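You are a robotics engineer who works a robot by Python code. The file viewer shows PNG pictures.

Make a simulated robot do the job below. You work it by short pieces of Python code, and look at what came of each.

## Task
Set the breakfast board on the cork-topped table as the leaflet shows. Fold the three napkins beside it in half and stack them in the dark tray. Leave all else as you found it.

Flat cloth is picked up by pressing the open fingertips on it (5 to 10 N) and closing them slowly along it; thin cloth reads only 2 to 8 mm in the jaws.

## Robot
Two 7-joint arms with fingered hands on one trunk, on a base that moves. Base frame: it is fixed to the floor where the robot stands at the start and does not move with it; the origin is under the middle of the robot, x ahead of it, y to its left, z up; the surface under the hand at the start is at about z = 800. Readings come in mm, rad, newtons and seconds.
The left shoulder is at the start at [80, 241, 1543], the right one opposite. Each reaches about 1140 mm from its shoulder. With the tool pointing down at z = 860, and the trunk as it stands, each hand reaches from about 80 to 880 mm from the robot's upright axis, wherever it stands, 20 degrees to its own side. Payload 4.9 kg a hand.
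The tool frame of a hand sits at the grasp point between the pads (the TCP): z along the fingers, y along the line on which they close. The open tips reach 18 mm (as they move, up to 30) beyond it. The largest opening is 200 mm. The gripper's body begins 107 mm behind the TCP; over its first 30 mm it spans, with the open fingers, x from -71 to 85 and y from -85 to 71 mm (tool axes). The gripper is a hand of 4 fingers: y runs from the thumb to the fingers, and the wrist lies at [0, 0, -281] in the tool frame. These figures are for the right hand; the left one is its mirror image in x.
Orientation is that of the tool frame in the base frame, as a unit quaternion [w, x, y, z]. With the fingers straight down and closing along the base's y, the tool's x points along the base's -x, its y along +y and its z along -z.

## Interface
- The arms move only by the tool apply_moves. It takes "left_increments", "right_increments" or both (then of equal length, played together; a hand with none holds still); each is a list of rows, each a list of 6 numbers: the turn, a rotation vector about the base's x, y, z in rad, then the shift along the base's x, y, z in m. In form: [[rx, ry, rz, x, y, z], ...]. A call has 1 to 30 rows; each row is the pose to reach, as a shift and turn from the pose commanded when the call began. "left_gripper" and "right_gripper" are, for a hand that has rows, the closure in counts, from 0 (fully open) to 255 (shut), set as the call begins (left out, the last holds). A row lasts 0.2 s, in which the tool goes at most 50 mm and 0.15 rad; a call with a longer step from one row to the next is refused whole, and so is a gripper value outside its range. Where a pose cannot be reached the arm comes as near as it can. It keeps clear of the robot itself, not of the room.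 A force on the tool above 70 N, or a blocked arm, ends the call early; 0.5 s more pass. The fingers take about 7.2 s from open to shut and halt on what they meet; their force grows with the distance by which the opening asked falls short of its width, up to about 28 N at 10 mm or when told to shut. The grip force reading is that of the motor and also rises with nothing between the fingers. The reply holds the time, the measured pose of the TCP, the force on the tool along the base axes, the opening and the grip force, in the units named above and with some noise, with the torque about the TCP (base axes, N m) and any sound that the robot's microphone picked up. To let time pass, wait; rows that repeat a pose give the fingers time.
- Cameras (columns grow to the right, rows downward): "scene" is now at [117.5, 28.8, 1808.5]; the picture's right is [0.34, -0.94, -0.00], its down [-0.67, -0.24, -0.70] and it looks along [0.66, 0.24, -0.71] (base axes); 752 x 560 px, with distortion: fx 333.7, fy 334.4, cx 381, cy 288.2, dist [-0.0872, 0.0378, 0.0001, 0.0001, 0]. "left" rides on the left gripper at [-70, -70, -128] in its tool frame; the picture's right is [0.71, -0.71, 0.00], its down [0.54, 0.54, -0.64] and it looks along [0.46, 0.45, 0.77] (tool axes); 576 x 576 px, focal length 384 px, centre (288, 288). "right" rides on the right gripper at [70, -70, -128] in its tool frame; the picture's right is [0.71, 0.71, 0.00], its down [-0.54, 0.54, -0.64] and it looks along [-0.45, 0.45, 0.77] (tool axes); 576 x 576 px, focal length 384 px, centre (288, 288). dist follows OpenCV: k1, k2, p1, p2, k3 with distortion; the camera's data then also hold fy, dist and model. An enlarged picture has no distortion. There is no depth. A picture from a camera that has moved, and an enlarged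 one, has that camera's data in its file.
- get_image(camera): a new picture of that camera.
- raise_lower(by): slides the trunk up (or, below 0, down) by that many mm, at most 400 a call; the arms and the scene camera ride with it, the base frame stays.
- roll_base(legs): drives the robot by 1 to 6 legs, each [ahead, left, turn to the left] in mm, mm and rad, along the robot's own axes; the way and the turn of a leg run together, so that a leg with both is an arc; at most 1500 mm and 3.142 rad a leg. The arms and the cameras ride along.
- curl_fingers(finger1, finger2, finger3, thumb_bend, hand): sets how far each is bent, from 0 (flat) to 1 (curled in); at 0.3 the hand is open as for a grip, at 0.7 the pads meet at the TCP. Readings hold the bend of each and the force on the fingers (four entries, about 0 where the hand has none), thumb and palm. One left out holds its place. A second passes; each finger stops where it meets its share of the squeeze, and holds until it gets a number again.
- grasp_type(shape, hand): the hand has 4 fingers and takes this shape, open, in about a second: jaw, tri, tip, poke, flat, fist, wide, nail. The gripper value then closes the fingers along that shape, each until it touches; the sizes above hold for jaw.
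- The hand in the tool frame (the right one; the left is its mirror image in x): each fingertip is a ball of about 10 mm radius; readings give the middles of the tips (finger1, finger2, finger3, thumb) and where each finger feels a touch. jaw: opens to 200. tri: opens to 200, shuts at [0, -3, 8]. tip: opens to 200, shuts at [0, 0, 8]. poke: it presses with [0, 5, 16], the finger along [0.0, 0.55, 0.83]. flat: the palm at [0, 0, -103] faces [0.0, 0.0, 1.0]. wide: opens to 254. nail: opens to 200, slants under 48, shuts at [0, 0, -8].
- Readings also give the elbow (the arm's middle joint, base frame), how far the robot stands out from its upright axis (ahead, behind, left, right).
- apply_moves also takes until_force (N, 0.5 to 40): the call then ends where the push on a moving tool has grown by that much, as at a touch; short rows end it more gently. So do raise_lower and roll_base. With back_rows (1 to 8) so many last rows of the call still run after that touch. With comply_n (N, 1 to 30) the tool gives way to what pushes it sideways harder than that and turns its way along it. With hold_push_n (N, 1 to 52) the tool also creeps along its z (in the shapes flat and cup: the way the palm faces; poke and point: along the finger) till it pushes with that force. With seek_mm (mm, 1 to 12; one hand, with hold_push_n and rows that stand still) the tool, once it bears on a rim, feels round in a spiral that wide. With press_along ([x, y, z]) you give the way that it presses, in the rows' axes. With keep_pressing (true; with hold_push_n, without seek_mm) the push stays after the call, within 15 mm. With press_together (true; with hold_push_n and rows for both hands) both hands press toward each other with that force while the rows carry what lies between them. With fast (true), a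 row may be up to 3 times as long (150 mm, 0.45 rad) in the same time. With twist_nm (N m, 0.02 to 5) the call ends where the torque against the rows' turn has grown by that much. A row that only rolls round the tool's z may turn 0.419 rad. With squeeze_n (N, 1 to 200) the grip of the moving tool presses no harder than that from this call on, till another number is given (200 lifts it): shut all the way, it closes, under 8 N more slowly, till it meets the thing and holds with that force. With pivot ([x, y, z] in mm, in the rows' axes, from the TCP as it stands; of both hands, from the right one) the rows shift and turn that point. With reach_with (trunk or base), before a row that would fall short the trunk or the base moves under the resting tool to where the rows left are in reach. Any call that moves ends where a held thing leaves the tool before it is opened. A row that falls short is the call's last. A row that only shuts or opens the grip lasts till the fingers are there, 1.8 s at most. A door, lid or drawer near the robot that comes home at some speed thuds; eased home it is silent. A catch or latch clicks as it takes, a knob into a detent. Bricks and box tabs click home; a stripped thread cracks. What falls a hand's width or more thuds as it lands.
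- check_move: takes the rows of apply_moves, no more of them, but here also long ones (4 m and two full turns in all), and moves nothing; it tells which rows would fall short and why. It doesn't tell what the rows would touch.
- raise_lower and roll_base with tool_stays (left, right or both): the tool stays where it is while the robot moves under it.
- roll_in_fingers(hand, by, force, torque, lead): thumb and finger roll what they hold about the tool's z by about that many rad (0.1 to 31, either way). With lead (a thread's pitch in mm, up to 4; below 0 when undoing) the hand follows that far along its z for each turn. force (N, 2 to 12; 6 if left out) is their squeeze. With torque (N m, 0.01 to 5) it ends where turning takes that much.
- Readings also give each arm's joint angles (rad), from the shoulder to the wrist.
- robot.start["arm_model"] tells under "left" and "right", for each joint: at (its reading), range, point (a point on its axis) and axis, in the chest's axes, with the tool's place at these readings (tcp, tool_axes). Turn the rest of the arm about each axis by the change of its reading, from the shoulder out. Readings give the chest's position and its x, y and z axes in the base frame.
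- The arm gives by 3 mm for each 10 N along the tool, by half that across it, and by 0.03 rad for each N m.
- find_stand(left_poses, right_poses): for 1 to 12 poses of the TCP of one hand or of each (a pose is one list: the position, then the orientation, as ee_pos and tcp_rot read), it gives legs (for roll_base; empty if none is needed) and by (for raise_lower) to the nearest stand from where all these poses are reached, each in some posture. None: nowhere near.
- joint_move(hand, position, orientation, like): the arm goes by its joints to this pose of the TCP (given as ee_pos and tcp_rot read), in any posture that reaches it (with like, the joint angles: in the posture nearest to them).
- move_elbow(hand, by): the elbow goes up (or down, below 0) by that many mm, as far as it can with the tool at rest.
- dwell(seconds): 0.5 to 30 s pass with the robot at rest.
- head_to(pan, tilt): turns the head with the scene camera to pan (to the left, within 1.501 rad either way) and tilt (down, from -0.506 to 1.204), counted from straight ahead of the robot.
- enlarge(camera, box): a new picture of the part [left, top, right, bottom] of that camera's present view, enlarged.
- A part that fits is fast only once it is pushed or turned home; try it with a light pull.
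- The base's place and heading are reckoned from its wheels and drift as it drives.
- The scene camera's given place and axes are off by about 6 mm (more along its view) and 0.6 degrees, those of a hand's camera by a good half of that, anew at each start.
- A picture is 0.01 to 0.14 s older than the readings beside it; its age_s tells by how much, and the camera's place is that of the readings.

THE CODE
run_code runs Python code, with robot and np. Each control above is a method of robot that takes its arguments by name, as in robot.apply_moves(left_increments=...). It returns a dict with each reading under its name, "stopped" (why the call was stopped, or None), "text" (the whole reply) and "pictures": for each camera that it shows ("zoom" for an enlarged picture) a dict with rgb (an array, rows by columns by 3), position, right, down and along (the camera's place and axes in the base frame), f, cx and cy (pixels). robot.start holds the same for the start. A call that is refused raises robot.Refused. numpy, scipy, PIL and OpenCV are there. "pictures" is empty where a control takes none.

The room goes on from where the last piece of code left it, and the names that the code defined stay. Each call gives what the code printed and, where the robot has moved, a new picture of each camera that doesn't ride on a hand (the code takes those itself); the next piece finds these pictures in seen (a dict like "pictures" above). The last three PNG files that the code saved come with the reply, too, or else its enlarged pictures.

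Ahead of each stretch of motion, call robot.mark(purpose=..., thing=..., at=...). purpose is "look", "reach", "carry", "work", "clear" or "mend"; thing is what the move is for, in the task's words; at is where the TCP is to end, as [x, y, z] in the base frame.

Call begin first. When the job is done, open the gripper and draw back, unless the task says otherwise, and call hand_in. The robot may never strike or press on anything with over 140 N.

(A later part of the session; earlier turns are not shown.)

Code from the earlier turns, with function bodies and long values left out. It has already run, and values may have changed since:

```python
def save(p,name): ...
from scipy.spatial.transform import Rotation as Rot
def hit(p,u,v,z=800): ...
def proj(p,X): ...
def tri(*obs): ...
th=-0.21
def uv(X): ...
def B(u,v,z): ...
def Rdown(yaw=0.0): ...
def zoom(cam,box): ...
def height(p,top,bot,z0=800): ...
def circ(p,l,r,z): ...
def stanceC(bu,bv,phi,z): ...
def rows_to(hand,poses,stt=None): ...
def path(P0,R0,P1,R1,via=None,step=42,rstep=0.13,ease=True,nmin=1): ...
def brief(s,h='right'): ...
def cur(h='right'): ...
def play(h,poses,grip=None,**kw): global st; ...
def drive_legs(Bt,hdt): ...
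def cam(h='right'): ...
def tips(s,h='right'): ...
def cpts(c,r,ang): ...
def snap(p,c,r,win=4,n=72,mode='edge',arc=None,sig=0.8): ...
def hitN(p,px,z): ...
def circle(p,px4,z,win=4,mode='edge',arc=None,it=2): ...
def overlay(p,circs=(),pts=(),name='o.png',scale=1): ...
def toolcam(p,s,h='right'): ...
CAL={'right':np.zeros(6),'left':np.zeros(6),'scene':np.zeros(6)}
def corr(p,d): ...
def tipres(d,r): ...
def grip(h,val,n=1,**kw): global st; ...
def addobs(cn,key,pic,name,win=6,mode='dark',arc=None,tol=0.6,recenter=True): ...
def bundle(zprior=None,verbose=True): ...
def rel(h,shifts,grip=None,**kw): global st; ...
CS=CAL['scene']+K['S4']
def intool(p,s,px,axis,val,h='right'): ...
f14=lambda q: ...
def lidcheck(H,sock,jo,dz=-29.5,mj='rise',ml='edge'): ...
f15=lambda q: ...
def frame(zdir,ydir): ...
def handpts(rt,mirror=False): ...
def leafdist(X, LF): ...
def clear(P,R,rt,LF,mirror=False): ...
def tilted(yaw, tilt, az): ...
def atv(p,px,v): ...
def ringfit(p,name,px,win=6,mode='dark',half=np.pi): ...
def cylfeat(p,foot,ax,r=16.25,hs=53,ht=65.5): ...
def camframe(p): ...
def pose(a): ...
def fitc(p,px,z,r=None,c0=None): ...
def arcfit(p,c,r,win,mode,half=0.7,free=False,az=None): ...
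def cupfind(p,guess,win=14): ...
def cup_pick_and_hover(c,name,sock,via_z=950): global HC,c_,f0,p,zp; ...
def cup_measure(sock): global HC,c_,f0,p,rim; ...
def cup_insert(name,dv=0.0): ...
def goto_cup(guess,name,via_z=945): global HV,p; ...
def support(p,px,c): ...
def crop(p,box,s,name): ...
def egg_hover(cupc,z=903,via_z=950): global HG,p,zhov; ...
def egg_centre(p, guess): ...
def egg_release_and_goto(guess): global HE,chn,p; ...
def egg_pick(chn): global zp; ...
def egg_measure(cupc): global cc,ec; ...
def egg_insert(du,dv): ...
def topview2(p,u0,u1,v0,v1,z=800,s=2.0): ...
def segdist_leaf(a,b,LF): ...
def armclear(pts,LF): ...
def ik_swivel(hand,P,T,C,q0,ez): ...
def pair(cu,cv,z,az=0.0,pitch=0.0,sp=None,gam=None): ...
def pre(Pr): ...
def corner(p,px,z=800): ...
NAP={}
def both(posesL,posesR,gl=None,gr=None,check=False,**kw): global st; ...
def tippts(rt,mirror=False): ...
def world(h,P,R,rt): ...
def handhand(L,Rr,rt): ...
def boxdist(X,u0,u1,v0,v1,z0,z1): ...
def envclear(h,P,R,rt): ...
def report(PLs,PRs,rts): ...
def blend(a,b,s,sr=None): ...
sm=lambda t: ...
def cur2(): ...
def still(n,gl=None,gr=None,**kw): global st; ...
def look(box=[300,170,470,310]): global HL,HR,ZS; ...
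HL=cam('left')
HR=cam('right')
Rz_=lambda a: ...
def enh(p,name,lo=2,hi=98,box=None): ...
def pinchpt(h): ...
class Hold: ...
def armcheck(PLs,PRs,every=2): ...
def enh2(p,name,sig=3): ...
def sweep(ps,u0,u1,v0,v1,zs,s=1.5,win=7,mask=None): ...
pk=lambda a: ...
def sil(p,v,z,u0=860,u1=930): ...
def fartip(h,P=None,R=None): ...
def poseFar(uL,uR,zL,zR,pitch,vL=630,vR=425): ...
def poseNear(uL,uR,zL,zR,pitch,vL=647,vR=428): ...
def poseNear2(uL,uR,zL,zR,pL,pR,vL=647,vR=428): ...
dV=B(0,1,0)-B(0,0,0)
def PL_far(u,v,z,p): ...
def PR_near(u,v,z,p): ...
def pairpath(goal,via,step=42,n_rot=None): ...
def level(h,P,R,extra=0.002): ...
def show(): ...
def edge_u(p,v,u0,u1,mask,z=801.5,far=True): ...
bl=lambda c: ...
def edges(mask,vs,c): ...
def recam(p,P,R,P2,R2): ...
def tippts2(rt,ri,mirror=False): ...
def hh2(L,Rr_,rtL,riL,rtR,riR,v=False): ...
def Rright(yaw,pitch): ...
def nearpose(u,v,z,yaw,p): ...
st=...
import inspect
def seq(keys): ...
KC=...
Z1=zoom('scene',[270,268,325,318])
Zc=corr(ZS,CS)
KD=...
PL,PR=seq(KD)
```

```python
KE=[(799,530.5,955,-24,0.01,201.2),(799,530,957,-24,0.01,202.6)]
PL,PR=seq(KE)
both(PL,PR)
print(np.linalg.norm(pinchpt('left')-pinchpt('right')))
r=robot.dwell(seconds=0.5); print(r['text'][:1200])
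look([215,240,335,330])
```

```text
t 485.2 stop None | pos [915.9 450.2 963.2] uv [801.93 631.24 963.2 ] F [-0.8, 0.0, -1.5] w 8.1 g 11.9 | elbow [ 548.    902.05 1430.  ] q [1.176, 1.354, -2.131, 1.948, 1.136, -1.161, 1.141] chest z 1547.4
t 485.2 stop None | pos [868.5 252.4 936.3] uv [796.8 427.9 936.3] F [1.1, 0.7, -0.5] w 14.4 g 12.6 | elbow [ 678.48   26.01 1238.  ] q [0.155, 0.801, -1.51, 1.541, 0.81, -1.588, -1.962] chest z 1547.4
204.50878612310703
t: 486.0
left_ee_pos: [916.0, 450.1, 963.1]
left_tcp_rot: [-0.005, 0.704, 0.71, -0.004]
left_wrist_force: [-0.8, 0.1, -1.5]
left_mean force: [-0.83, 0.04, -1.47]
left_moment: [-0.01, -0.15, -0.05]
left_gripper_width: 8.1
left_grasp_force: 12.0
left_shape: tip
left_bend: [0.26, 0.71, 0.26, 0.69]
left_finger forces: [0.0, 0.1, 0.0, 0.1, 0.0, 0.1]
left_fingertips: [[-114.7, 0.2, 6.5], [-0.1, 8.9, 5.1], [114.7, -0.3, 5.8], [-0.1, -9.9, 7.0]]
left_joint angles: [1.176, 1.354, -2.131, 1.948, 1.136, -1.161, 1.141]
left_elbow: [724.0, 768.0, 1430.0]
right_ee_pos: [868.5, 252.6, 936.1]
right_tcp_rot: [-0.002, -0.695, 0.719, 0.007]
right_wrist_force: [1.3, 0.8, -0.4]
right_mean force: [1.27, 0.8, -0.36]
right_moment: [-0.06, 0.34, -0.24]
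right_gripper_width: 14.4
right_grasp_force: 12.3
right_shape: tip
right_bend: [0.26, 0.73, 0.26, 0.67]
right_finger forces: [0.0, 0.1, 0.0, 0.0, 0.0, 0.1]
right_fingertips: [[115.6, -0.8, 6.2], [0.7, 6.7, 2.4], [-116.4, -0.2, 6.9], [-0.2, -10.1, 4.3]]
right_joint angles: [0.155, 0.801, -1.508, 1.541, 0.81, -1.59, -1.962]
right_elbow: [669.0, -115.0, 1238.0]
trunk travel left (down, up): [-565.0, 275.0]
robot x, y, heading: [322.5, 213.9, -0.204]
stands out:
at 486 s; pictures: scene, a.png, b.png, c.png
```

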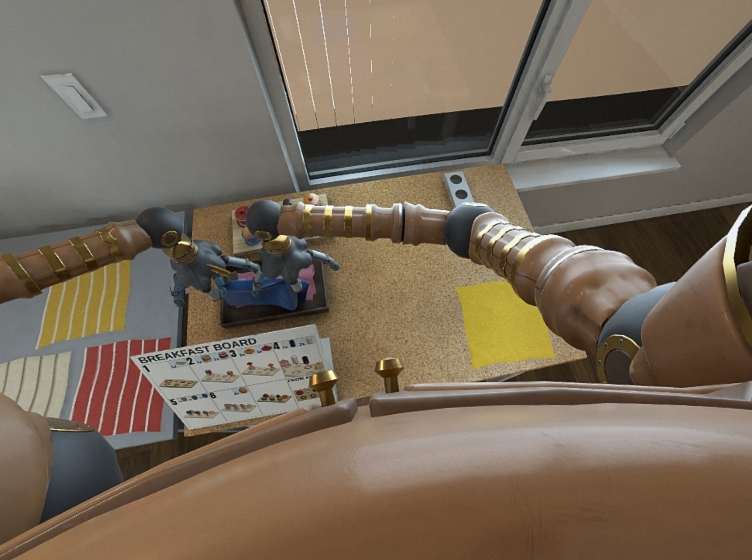

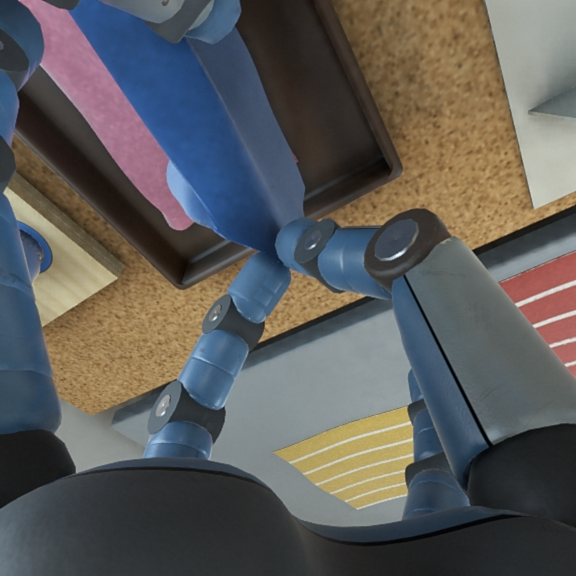

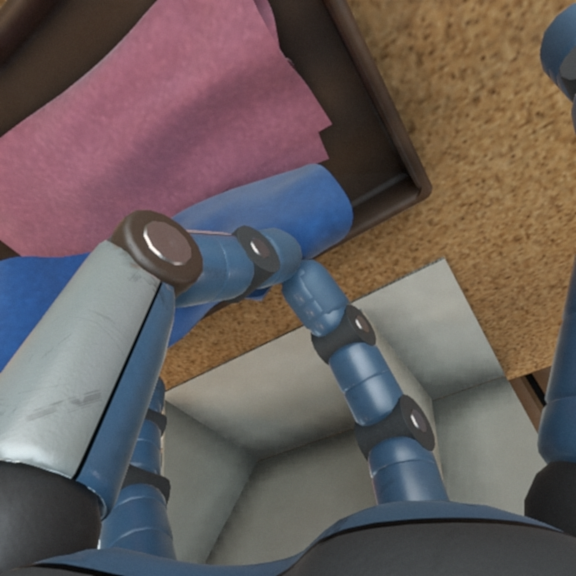

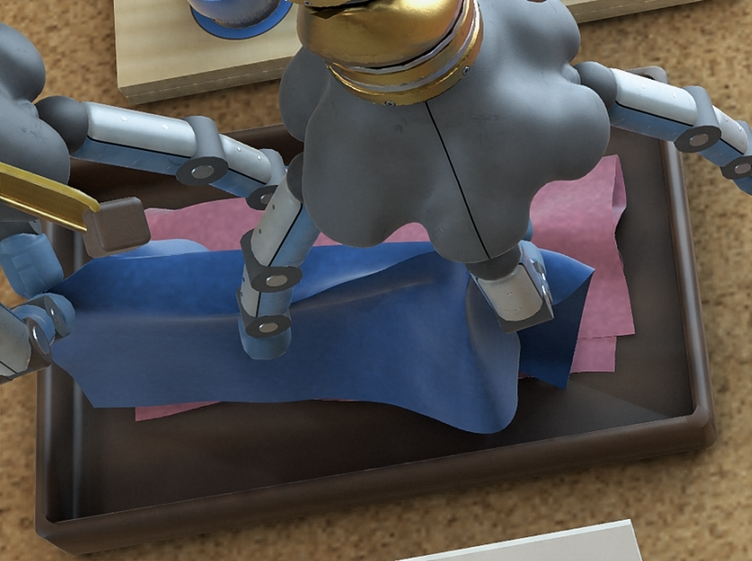

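```python
Z1=zoom('scene',[210,268,260,318]); save(Z1,'a.png')
Z2=zoom('right',[230,140,380,320]); save(Z2,'b.png')
Z3=zoom('scene',[272,268,322,318]); save(Z3,'c.png')
print(NAP.get('blue'))
```

```text
[[731.44 292.95]
 [734.15  33.95]
 [471.14  35.86]
 [468.77 295.99]]
at 486 s; pictures: a.png, b.png, c.png
```

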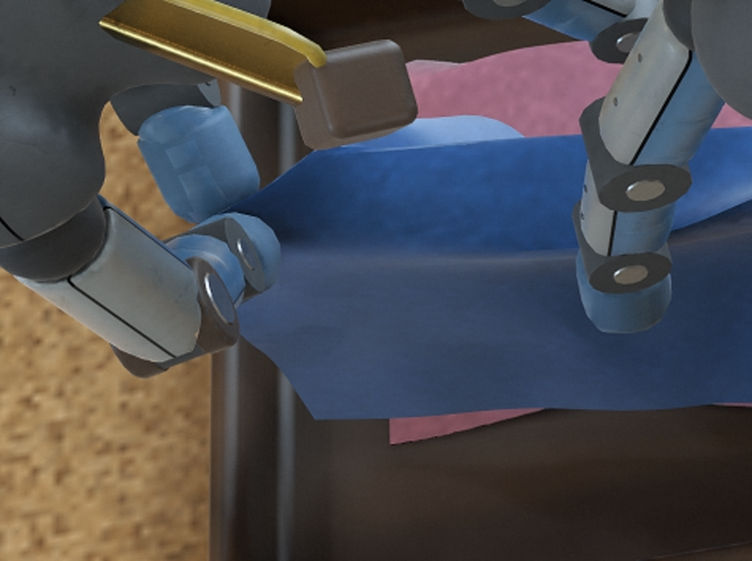

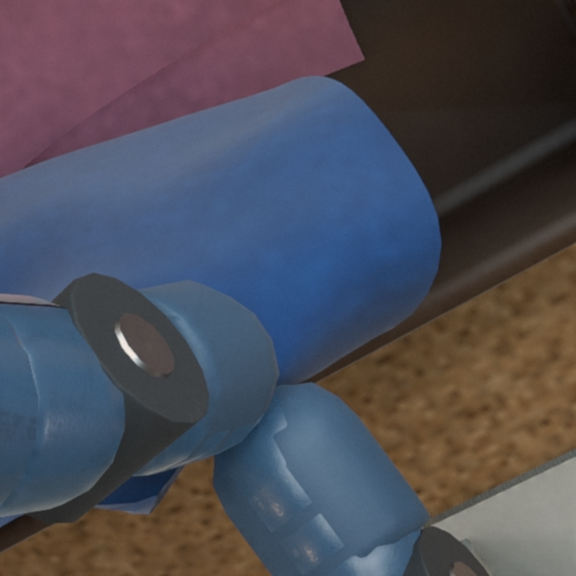

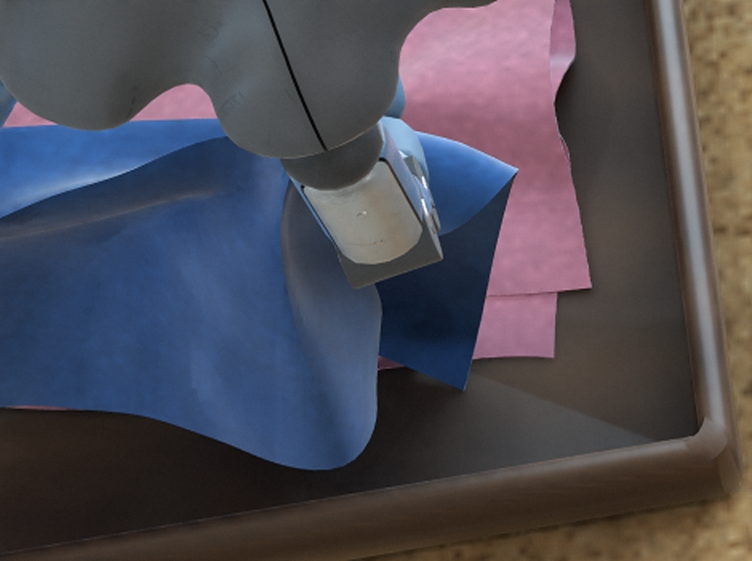

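```python
import cv2
from PIL import Image
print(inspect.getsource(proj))
pl,pr=pinchpt('left'),pinchpt('right')
def draw(p,pc,pts,name,col=(255,255,0)):
    im=p['rgb'].copy()
    for X in pts:
        q=proj(pc,X); 
        cv2.circle(im,(int(round(q[0])),int(round(q[1]))),2,col,-1)
    Image.fromarray(im).save(name)
pts=[pl+(pr-pl)*t for t in np.linspace(0,1,21)]
Z1=zoom('scene',[215,255,325,325])
draw(Z1,corr(Z1,CS),pts,'a.png')
draw(HL,HL,pts,'b.png'); draw(HR,corr(HR,CAL['right']),pts,'c.png')
```

```text
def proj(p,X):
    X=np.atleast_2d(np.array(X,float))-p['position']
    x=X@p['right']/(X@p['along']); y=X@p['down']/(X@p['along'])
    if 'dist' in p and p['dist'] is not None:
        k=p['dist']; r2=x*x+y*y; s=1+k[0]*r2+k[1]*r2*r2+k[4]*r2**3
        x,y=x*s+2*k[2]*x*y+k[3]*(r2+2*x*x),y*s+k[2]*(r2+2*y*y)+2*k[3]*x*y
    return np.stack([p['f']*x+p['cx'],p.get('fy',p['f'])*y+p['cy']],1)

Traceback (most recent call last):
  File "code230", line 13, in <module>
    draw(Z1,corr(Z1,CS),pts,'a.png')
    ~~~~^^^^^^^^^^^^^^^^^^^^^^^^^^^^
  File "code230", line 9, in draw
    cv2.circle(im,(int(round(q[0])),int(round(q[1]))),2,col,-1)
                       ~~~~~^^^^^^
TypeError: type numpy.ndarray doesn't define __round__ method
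at 486 s; pictures: 765_zoom.png
```

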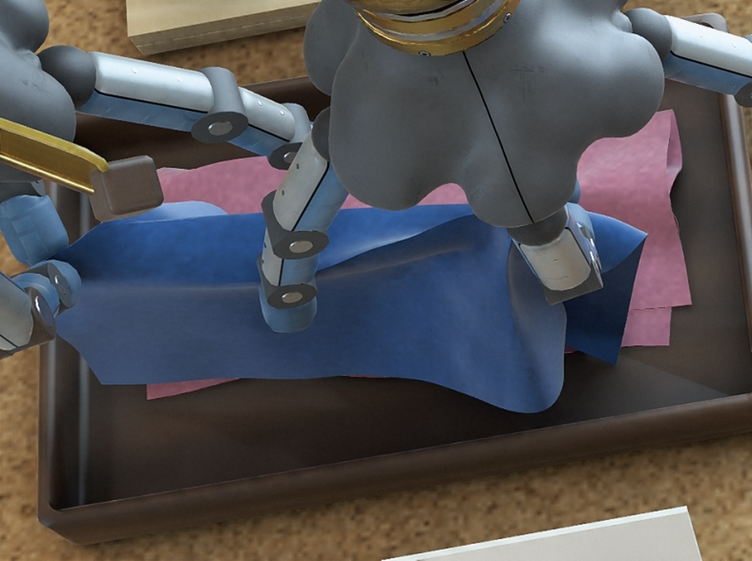

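```python
def draw(p,pc,pts,name,col=(255,255,0)):
    im=p['rgb'].copy()
    for q in proj(pc,np.array(pts)):
        cv2.circle(im,(int(round(q[0])),int(round(q[1]))),2,col,-1)
    Image.fromarray(im).save(name)
draw(Z1,corr(Z1,CS),pts,'a.png')
draw(HL,HL,pts,'b.png'); draw(HR,corr(HR,CAL['right']),pts,'c.png')
```

```text
at 486 s; pictures: a.png, b.png, c.png
```

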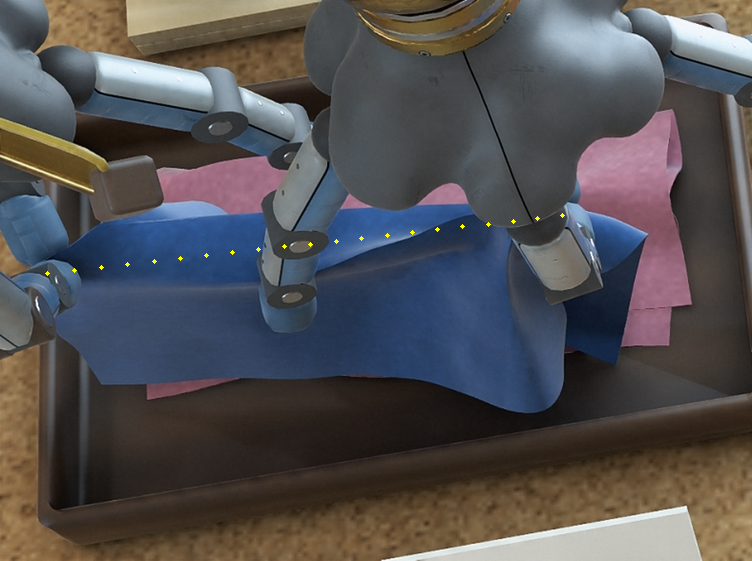

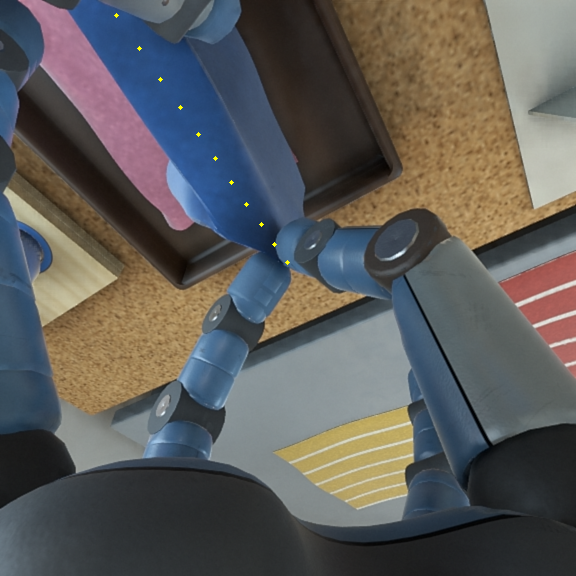

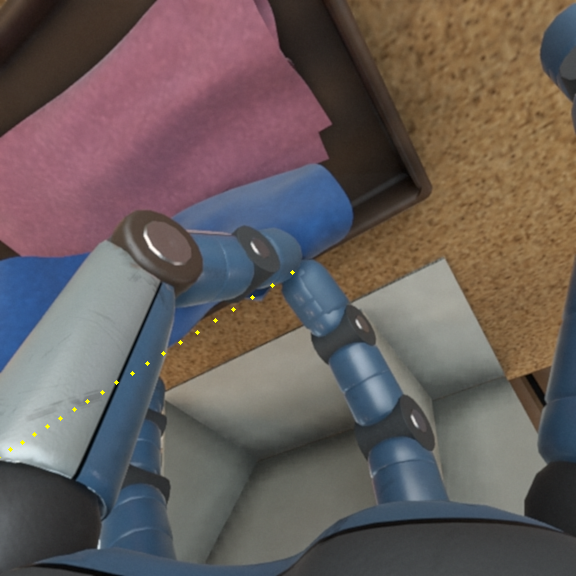

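```python
KE=[(799,529.5,957,-24,0.01,204.5),(799,529,957,-24,0.01,206.2),(799,528.5,957,-24,0.01,207.6)]
PL,PR=seq(KE)
both(PL,PR)
print(np.linalg.norm(pinchpt('left')-pinchpt('right')), st['left_finger forces'] if 'left_finger forces' in st else [k for k in st if 'force' in k])
look([215,240,335,330])
```

```text
t 487.2 stop None | pos [915.  451.4 963.1] uv [800.8  632.22 963.1 ] F [-0.6, -0.8, -1.2] w 8.1 g 11.3 | elbow [ 544.65  903.38 1430.  ] q [1.183, 1.354, -2.133, 1.946, 1.147, -1.154, 1.121] chest z 1547.4
t 487.2 stop None | pos [866.5 249.1 936.3] uv [795.54 424.26 936.3 ] F [0.7, 0.7, 0.1] w 14.4 g 12.0 | elbow [ 678.69   25.03 1239.  ] q [0.159, 0.803, -1.513, 1.545, 0.813, -1.599, -1.967] chest z 1547.4
209.06771417909053 [0.0, 0.1, 0.0, 0.0, 0.0, 0.0]
at 489 s; pictures: scene, a.png, b.png, c.png
```

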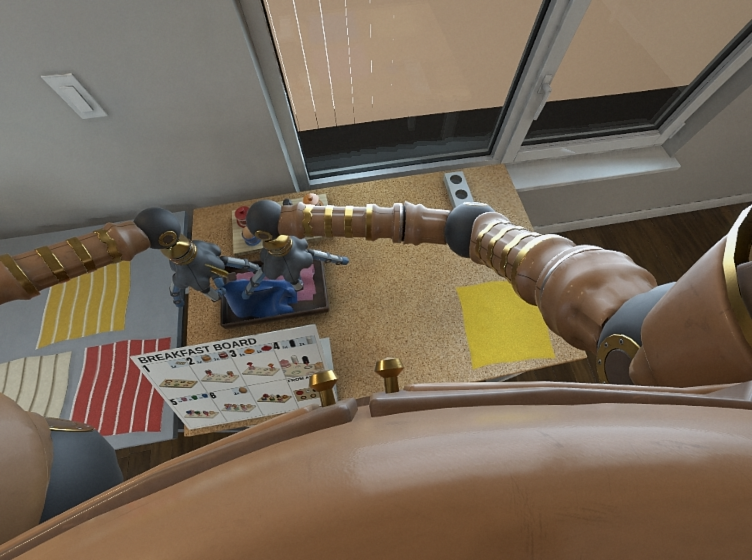

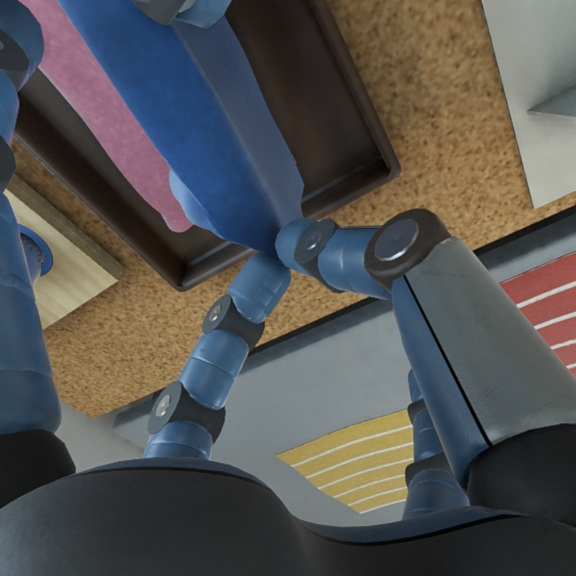

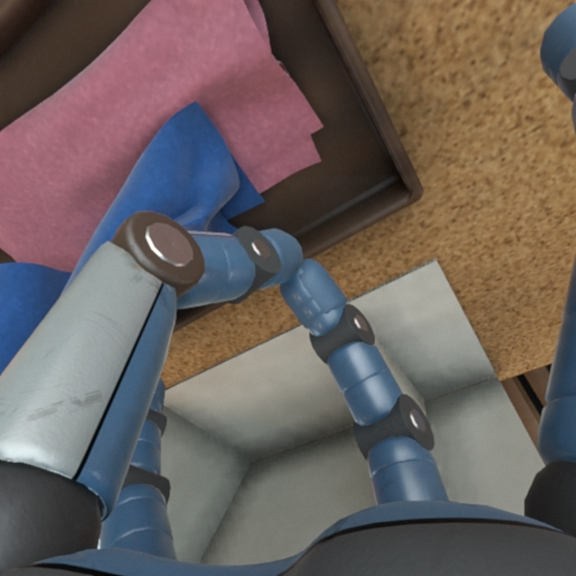

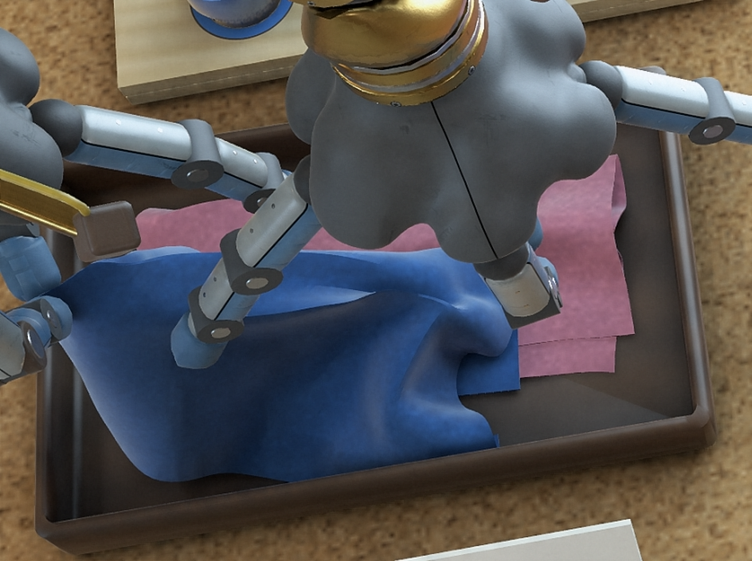

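```python
look([215,245,330,330])
print({k:st[k] for k in st if 'fingertips' in k or 'bend' in k or 'width' in k})
```

```text
{'left_gripper_width': 8.1, 'left_bend': [0.26, 0.71, 0.26, 0.69], 'left_fingertips': [[-114.7, 0.2, 6.5], [-0.1, 8.9, 5.1], [114.7, -0.3, 5.8], [-0.1, -9.9, 7.0]], 'right_gripper_width': 14.4, 'right_bend': [0.26, 0.73, 0.26, 0.67], 'right_fingertips': [[115.6, -0.8, 6.2], [0.7, 6.7, 2.4], [-116.4, -0.2, 6.9], [-0.2, -10.1, 4.3]]}
at 489 s; pictures: a.png, b.png, c.png
```

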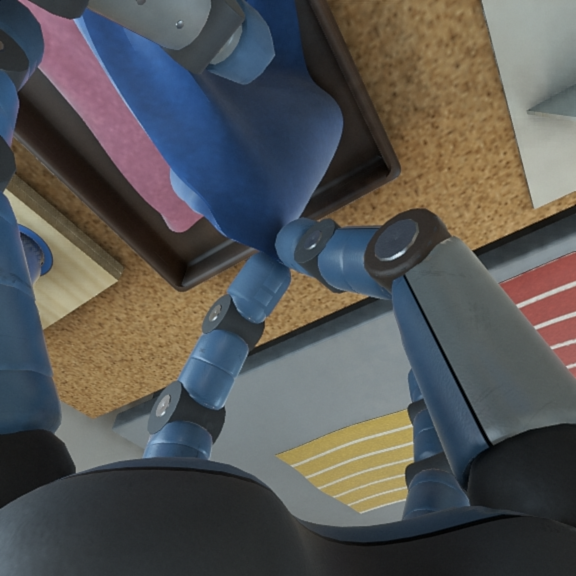

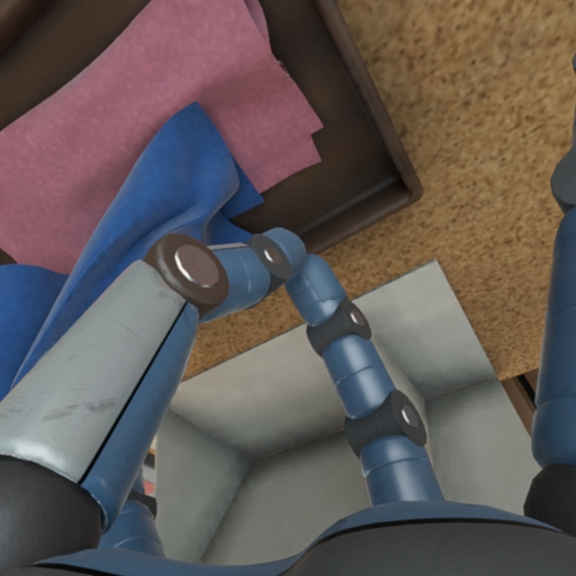

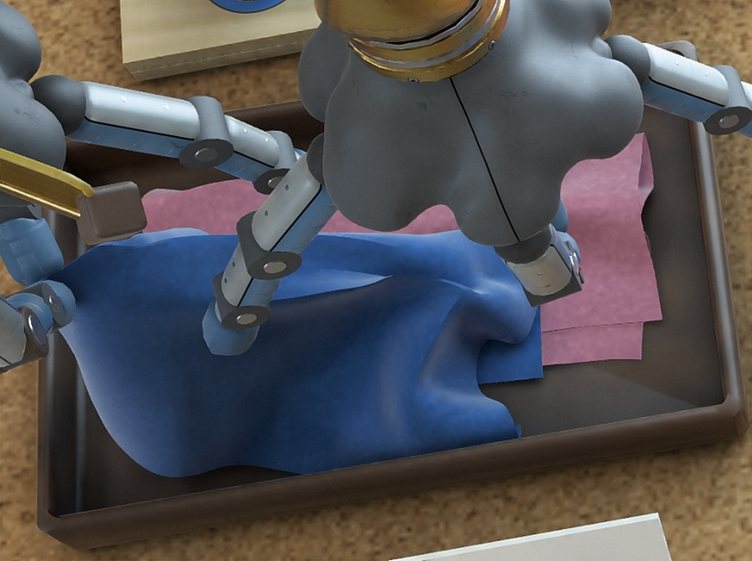

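```python
P0,R0=cur('right'); P1=B(812,362,940)
ps=path(P0,R0,P1,R0,step=18)
print(len(ps), envclear('right',P1,R0,30))
robot.mark(purpose='mend',thing='blue napkin',at=[float(x) for x in P1])
play('right',ps+[ps[-1]],grip=190)
look([225,245,330,325])
```

```text
6 {'leaf': np.float64(129.44062040316646), 'tray': np.float64(87.03598377682216), 'board': np.float64(149.13746924947958), 'holder': np.float64(379.85365531988316)}
t 490.6 stop None | pos [870.1 185.  939.8] uv [812.42 362.32 939.8 ] F [0.1, 1.2, 0.4] w 51.1 g 0.1 | elbow [ 670.74  -28.81 1237.  ] q [0.328, 0.805, -1.58, 1.63, 0.815, -1.611, -2.03] chest z 1547.5
at 491 s; pictures: scene, a.png, b.png, c.png
```

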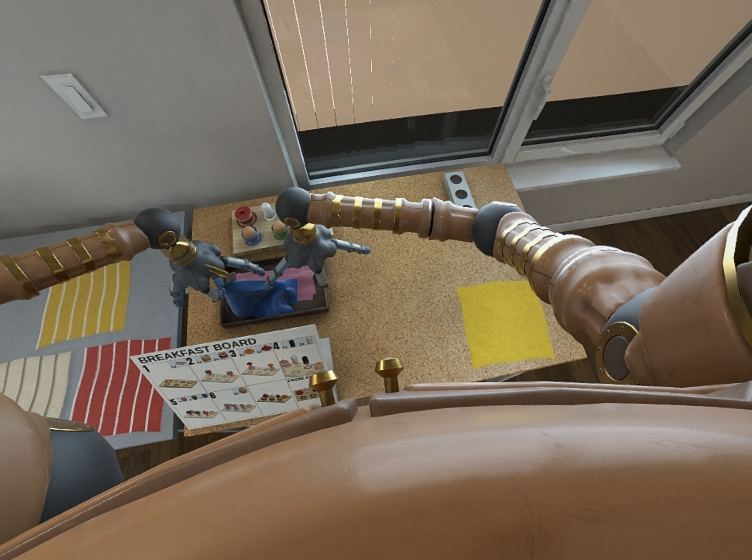

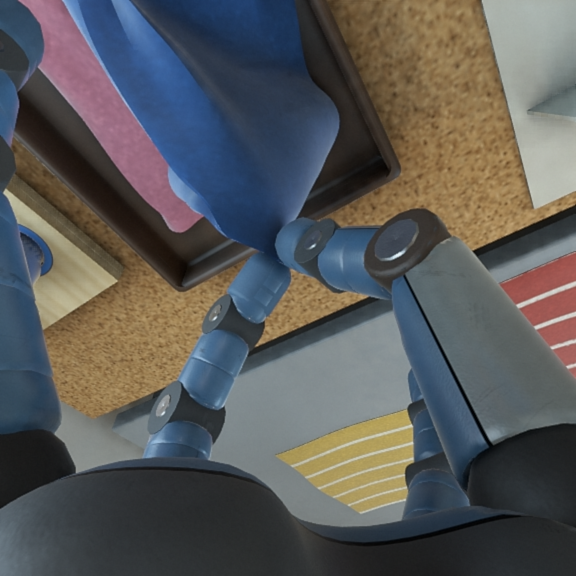

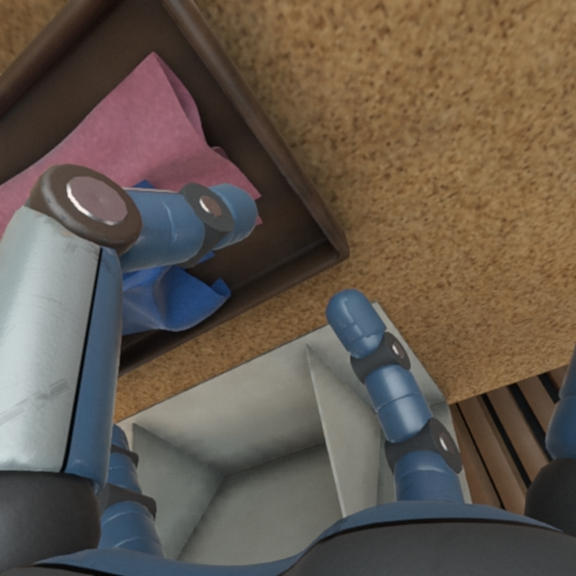

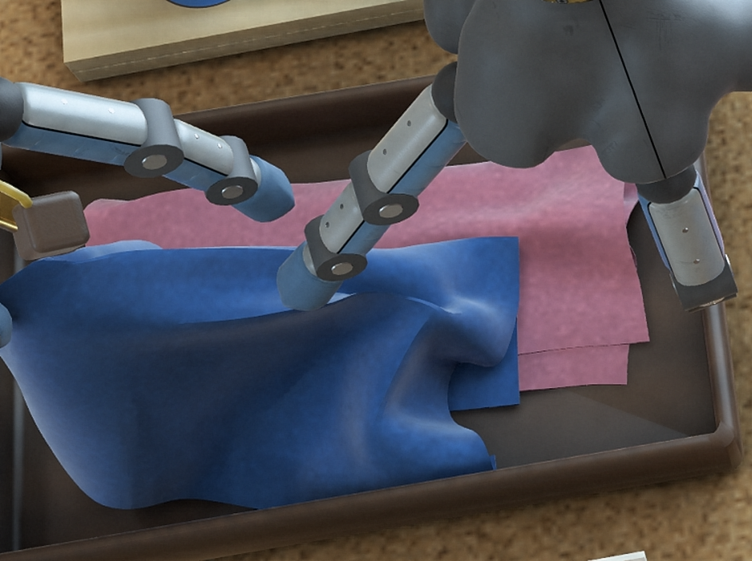

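```python
Zs=zoom('scene',[270,268,315,318]); save(Zs,'c.png')
Zr=zoom('right',[100,160,280,350]); save(Zr,'b.png')
HRc=corr(HR,CAL['right']); HRp=dict(HRc); HRp['position']=np.array(HRc['position'])+(np.array([866.5,249.1,936.3])-cur('right')[0])
Zc=corr(ZS,CS)
for a,b in [((521,404),(263,202)),((518,237),(195,102))]:
    X,e=tri((Zc,*a),(HRp,*b)); print(uv(X).round(),e)
# epipolar matching of the traced edge
edgeS=np.array([(518,237),(518,290),(512,335),(495,365),(470,364),(452,368),(449,400),(455,422),(478,435),(490,455),(495,468)],float)
edgeR=np.array([(195,102),(212,125),(228,150),(238,175),(239,190),(230,203),(215,215),(205,228),(205,235)],float)
def dens(E,n=200):
    s=np.r_[0,np.cumsum(np.linalg.norm(np.diff(E,axis=0),axis=1))]; t=np.linspace(0,s[-1],n)
    return np.c_[np.interp(t,s,E[:,0]),np.interp(t,s,E[:,1])]
dR=dens(edgeR,60)
for a in edgeS[:7]:
    rs=[tri((Zc,*a),(HRp,*b)) for b in dR]; es=np.array([sum(r[1]) for r in rs])
    idx=[i for i in range(len(es)) if es[i]<=es[max(0,i-3):i+4].min() and es[i]<6]
    print(a,[(dR[i].round().tolist(),uv(rs[i][0]).round().tolist(),round(es[i],1)) for i in idx])
```

```text
[782. 456. 813.] [0.6, 0.6]
[858. 446. 827.] [0.1, 0.1]
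[518. 237.] [([195.0, 102.0], [858.0, 446.0, 827.0], np.float64(0.2)), ([239.0, 187.0], [825.0, 434.0, 890.0], np.float64(0.2)), ([239.0, 189.0], [824.0, 434.0, 892.0], np.float64(0.2))]
[518. 290.] [([214.0, 128.0], [839.0, 451.0, 811.0], np.float64(0.0)), ([235.0, 168.0], [821.0, 445.0, 848.0], np.float64(0.0)), ([236.0, 171.0], [820.0, 444.0, 850.0], np.float64(0.0))]
[512. 335.] [([213.0, 126.0], [834.0, 463.0, 773.0], np.float64(0.0)), ([236.0, 171.0], [812.0, 454.0, 821.0], np.float64(0.0)), ([237.0, 173.0], [811.0, 454.0, 823.0], np.float64(0.0))]
[495. 365.] [([195.0, 102.0], [848.0, 484.0, 712.0], np.float64(2.8)), ([238.0, 192.0], [800.0, 463.0, 819.0], np.float64(0.4))]
[470. 364.] [([226.0, 206.0], [799.0, 473.0, 827.0], np.float64(0.2))]
[452. 368.] [([218.0, 213.0], [799.0, 481.0, 827.0], np.float64(0.0))]
[449. 400.] [([220.0, 211.0], [792.0, 488.0, 808.0], np.float64(0.0))]
at 491 s; pictures: c.png, b.png
```

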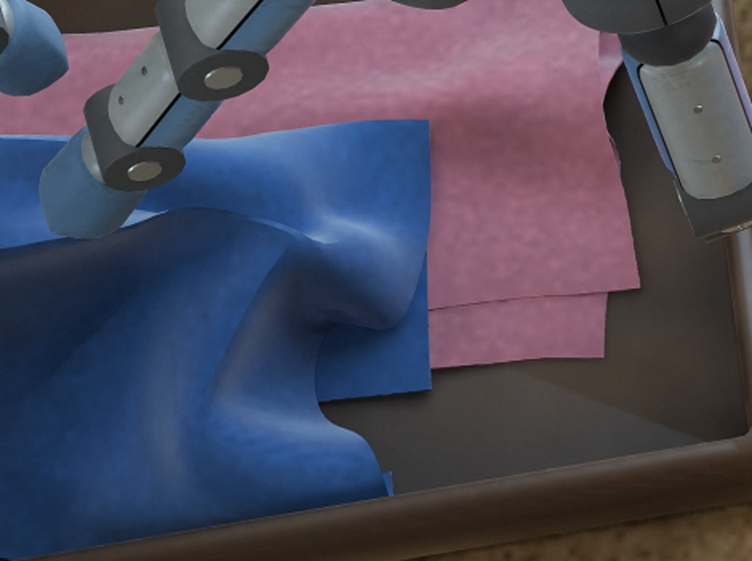

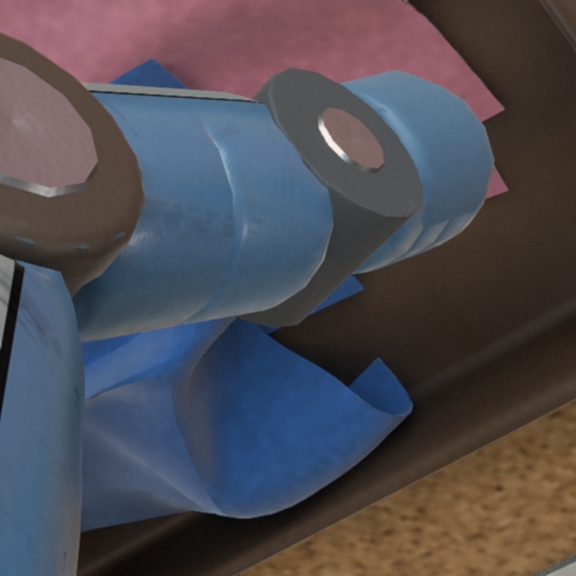

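```python
L0=cur('left'); Rr=cur('right'); oL=L0[1].T@(pinchpt('left')-L0[0])
def lpose(u,v,z,pitch,yaw=0.0):
    Q=Rot.from_rotvec(dV*pitch).as_matrix()@Rot.from_rotvec([0,0,yaw]).as_matrix(); R=Q@L0[1]
    return (B(u,v,z)-R@oL,R)
KL=[(805,633,954,0.0),(817,635,946,0.01),(834,637,934,0.03),(852,639,921,0.05),(869,640,906,0.07),(883,641,890,0.09),(893,642,875,0.1),(899,642,864,0.11),(901,642,859,0.11)]
PLs=[lpose(*k) for k in KL]
for L in PLs: print(uv(L[0]).round(),round(hh2(L,Rr,10,116,36,145)),{k:round(x) for k,x in envclear('left',*L,10).items()})
print(robot.check_move(left_increments=[[float(x) for x in r] for r in rows_to('left',PLs)])['text'])
armcheck(PLs,[Rr]*len(PLs))
```

```text
[806. 633. 960.] 25 {'leaf': 118, 'tray': 117, 'board': 178, 'holder': 640}
[818. 635. 952.] 37 {'leaf': 130, 'tray': 109, 'board': 163, 'holder': 637}
[835. 637. 940.] 53 {'leaf': 149, 'tray': 97, 'board': 141, 'holder': 634}
[853. 639. 927.] 72 {'leaf': 170, 'tray': 84, 'board': 118, 'holder': 631}
[870. 640. 912.] 76 {'leaf': 190, 'tray': 70, 'board': 94, 'holder': 628}
[884. 641. 896.] 76 {'leaf': 209, 'tray': 56, 'board': 72, 'holder': 625}
[894. 642. 881.] 76 {'leaf': 223, 'tray': 43, 'board': 56, 'holder': 624}
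[900. 642. 870.] 77 {'leaf': 233, 'tray': 30, 'board': 45, 'holder': 623}
[902. 642. 865.] 76 {'leaf': 236, 'tray': 25, 'board': 42, 'holder': 622}
every row is in reach
left fingertips at the last pose, as now bent (base frame): [[1015.0, 325.0, 857.0], [1024.0, 440.0, 859.0], [1015.0, 555.0, 862.0], [1005.0, 440.0, 860.0]]
left [(0, 0.0, 199, 1425), (2, 0.0, 204, 1413), (4, 0.0, 206, 1394), (6, 0.0, 200, 1373), (8, 0.0, 194, 1363)] [ 0.9   1.19 -2.06  1.35  1.35 -1.14  0.79]
right [(0, 0.0, 191, 1238), (2, 0.0, 191, 1238), (4, 0.0, 191, 1238), (6, 0.0, 191, 1238), (8, 0.0, 191, 1238)] [ 0.32  0.81 -1.57  1.62  0.82 -1.6  -2.04]
at 491 s; pictures: scene
```

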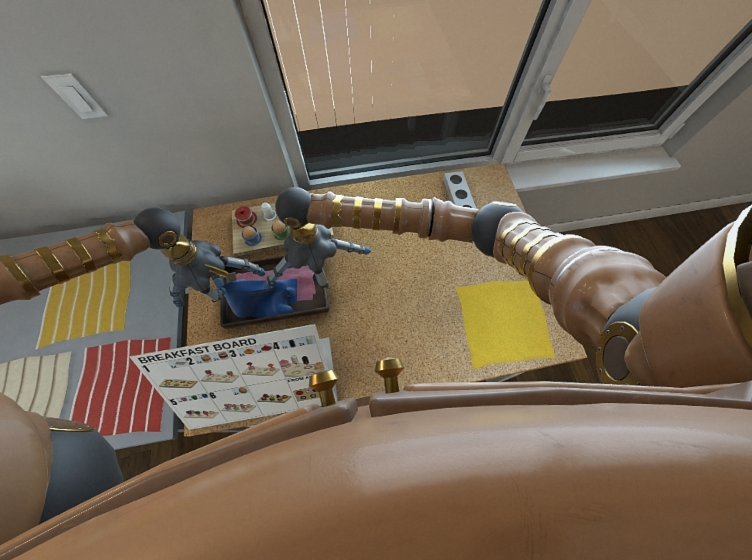

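```python
robot.mark(purpose='mend',thing='blue napkin',at=[float(x) for x in PLs[6][0]])
play('left',PLs[:7])
look([215,240,335,330])
```

```text
t 492.4 stop None | pos [1008.3  441.8  881.2] uv [894.05 642.28 881.2 ] F [0.4, -1.1, 0.2] w 8.1 g 12.1 | elbow [ 620.28  831.57 1376.  ] q [0.948, 1.222, -2.066, 1.445, 1.325, -1.15, 0.843] chest z 1547.8
at 492 s; pictures: scene, a.png, b.png, c.png
```

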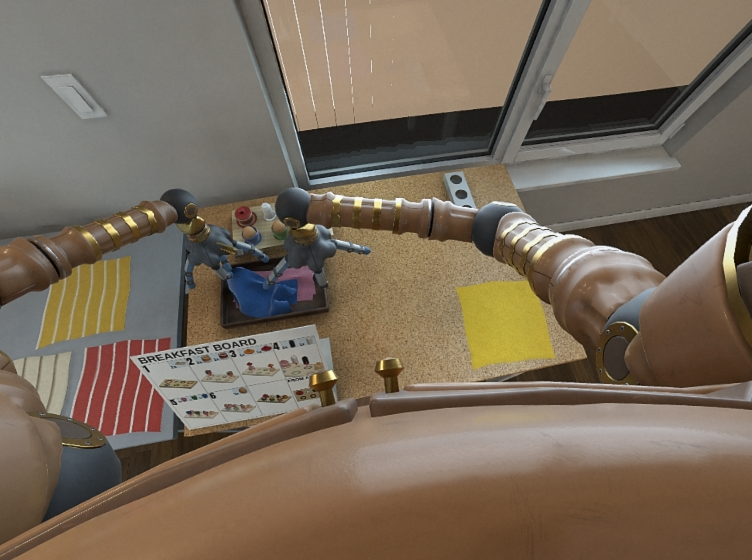

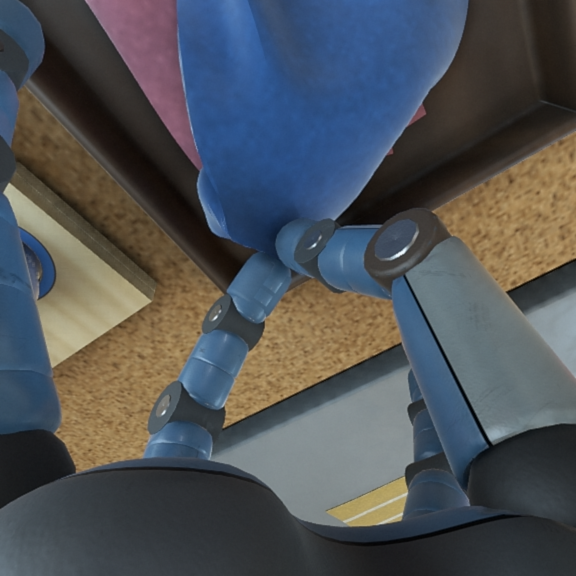

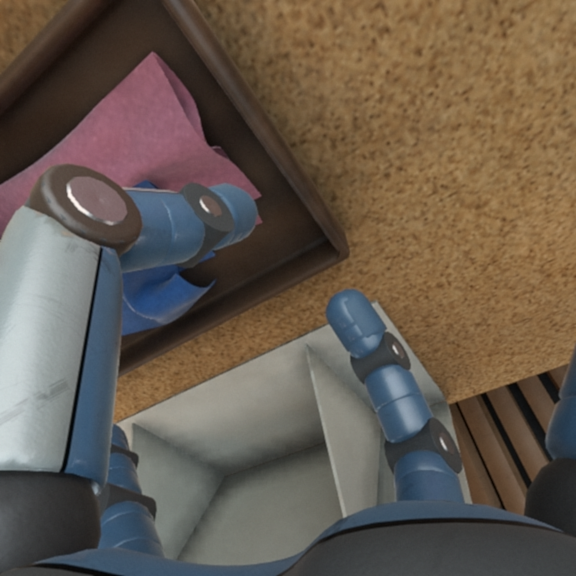

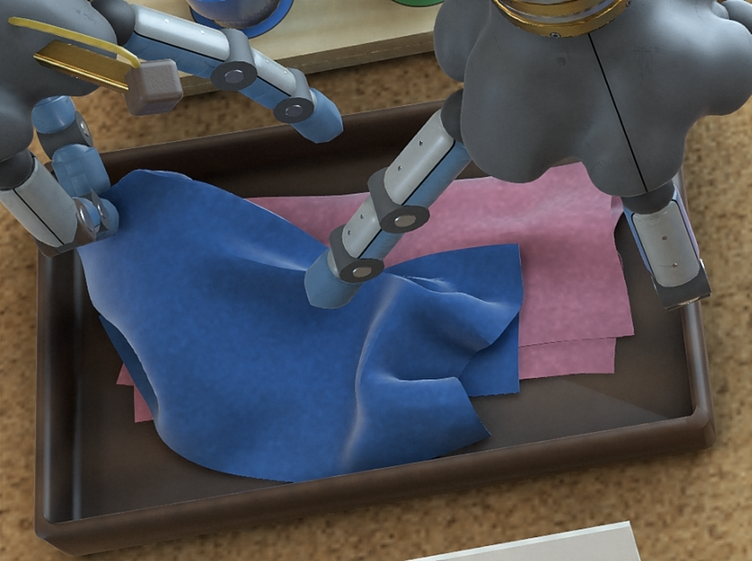

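```python
ZS_prev=zoom('scene',[265,268,315,320]); save(ZS_prev,'a.png'); HR_prev=HR
def rpose(u,v,z,gam,pitch=0.0):
    return (B(u,v,z),Rot.from_rotvec(dV*pitch).as_matrix()@Rdown(th+np.radians(gam)+np.pi/2))
P0,R0=cur('right'); 
print([round(np.degrees(Rot.from_matrix(rpose(0,0,0,g)[1]@R0.T).magnitude()),1) for g in (0,5,10,15)])
G=rpose(812,448,912,-2)
ps=path(P0,R0,*G,step=25)
for p in ps: print(uv(p[0]).round(),round(hh2(cur('left'),p,10,116,40,145)),{k:round(x) for k,x in envclear('right',*p,40).items()})
robot.mark(purpose='mend',thing='blue napkin',at=[float(x) for x in G[0]])
play('right',ps,grip=172)
HR=cam('right'); save(HR,'b.png'); Zr=zoom('right',[90,60,330,300]); save(Zr,'c.png')
```

```text
[np.float64(10.6), np.float64(5.6), np.float64(1.1), np.float64(4.5)]
[812. 370. 937.] 71 {'leaf': 127, 'tray': 85, 'board': 140, 'holder': 386}
[812. 384. 933.] 60 {'leaf': 126, 'tray': 81, 'board': 138, 'holder': 399}
[812. 405. 926.] 45 {'leaf': 125, 'tray': 78, 'board': 135, 'holder': 418}
[812. 426. 919.] 32 {'leaf': 124, 'tray': 71, 'board': 133, 'holder': 438}
[812. 441. 914.] 24 {'leaf': 123, 'tray': 66, 'board': 131, 'holder': 452}
[812. 448. 912.] 21 {'leaf': 123, 'tray': 64, 'board': 130, 'holder': 459}
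t 494.1 stop None | pos [887.7 268.7 911.6] uv [812.18 447.85 911.6 ] F [0.6, -0.6, -1.1] w 65.1 g 0.3 | elbow [ 673.21   55.56 1234.  ] q [0.066, 0.782, -1.445, 1.414, 0.775, -1.546, -1.798] chest z 1547.7
at 494 s; pictures: scene, a.png, b.png, c.png
```

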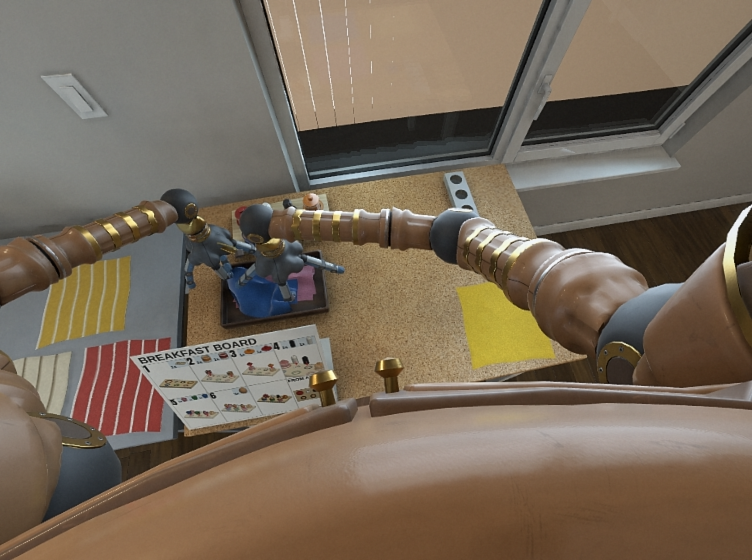

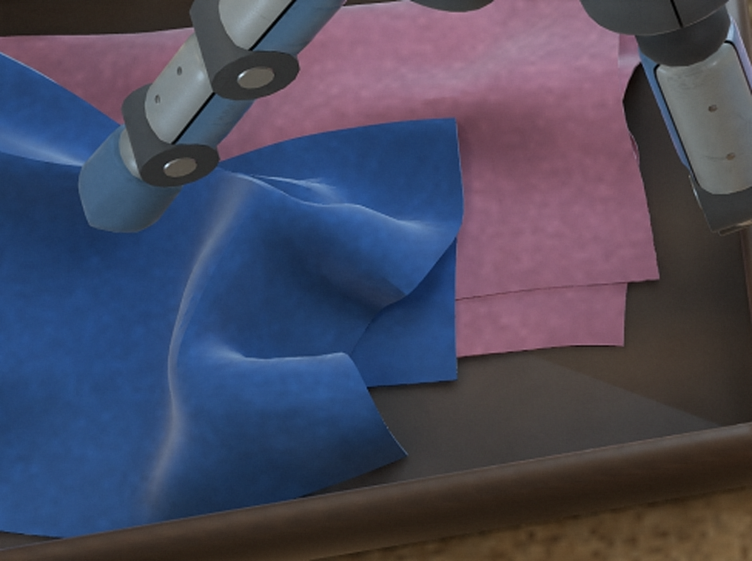

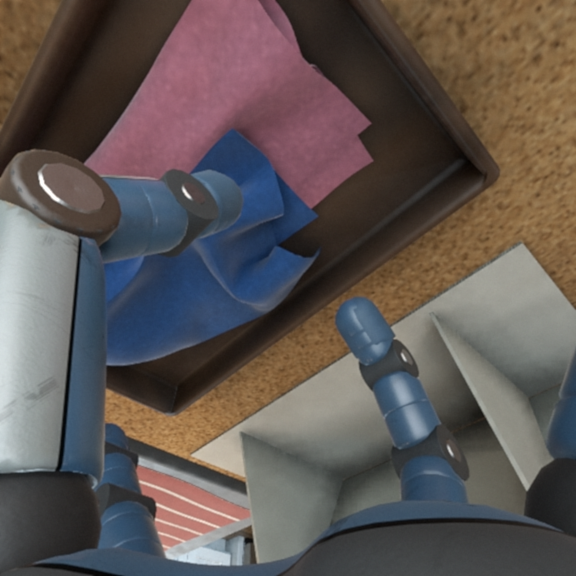

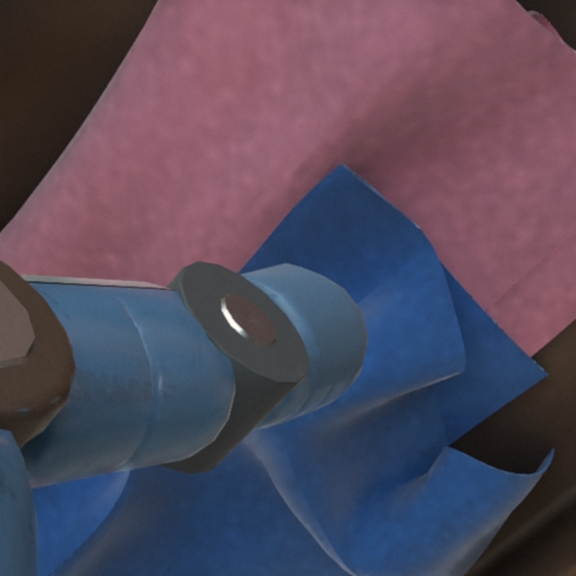

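```python
Zc=corr(ZS_prev,CS); Zrc=corr(Zr,CAL['right'])
prs=[((456,380),(545,374)),((455,118),(343,165)),((464,215),(432,245)),((405,297),(464,370)),((372,318),(438,395)),((346,353),(449,447)),((407,455),(540,472))]
E=[]
for a,b in prs:
    X,e=tri((Zc,*a),(Zrc,*b)); E.append(uv(X)); print(uv(X).round(),e)
E=np.array(E); print(np.cumsum(np.linalg.norm(np.diff(E,axis=0),axis=1)).round())
for a,b in [((240,175),(250,432))]:
    X,e=tri((Zc,*a),(Zrc,*b)); print('apex',uv(X).round(),e)
Zr2=zoom('right',[170,170,350,350]); save(Zr2,'c.png')
```

```text
[781. 456. 811.] [0.0, 0.0]
[857. 445. 827.] [0.5, 0.5]
[829. 448. 819.] [0.0, 0.0]
[804. 465. 825.] [0.6, 0.6]
[802. 477. 820.] [0.0, 0.0]
[791. 485. 824.] [0.4, 0.4]
[761. 475. 814.] [3.3, 3.3]
[ 78. 107. 139. 152. 166. 199.]
apex [839. 502. 849.] [1.5, 1.5]
at 494 s; pictures: c.png
```

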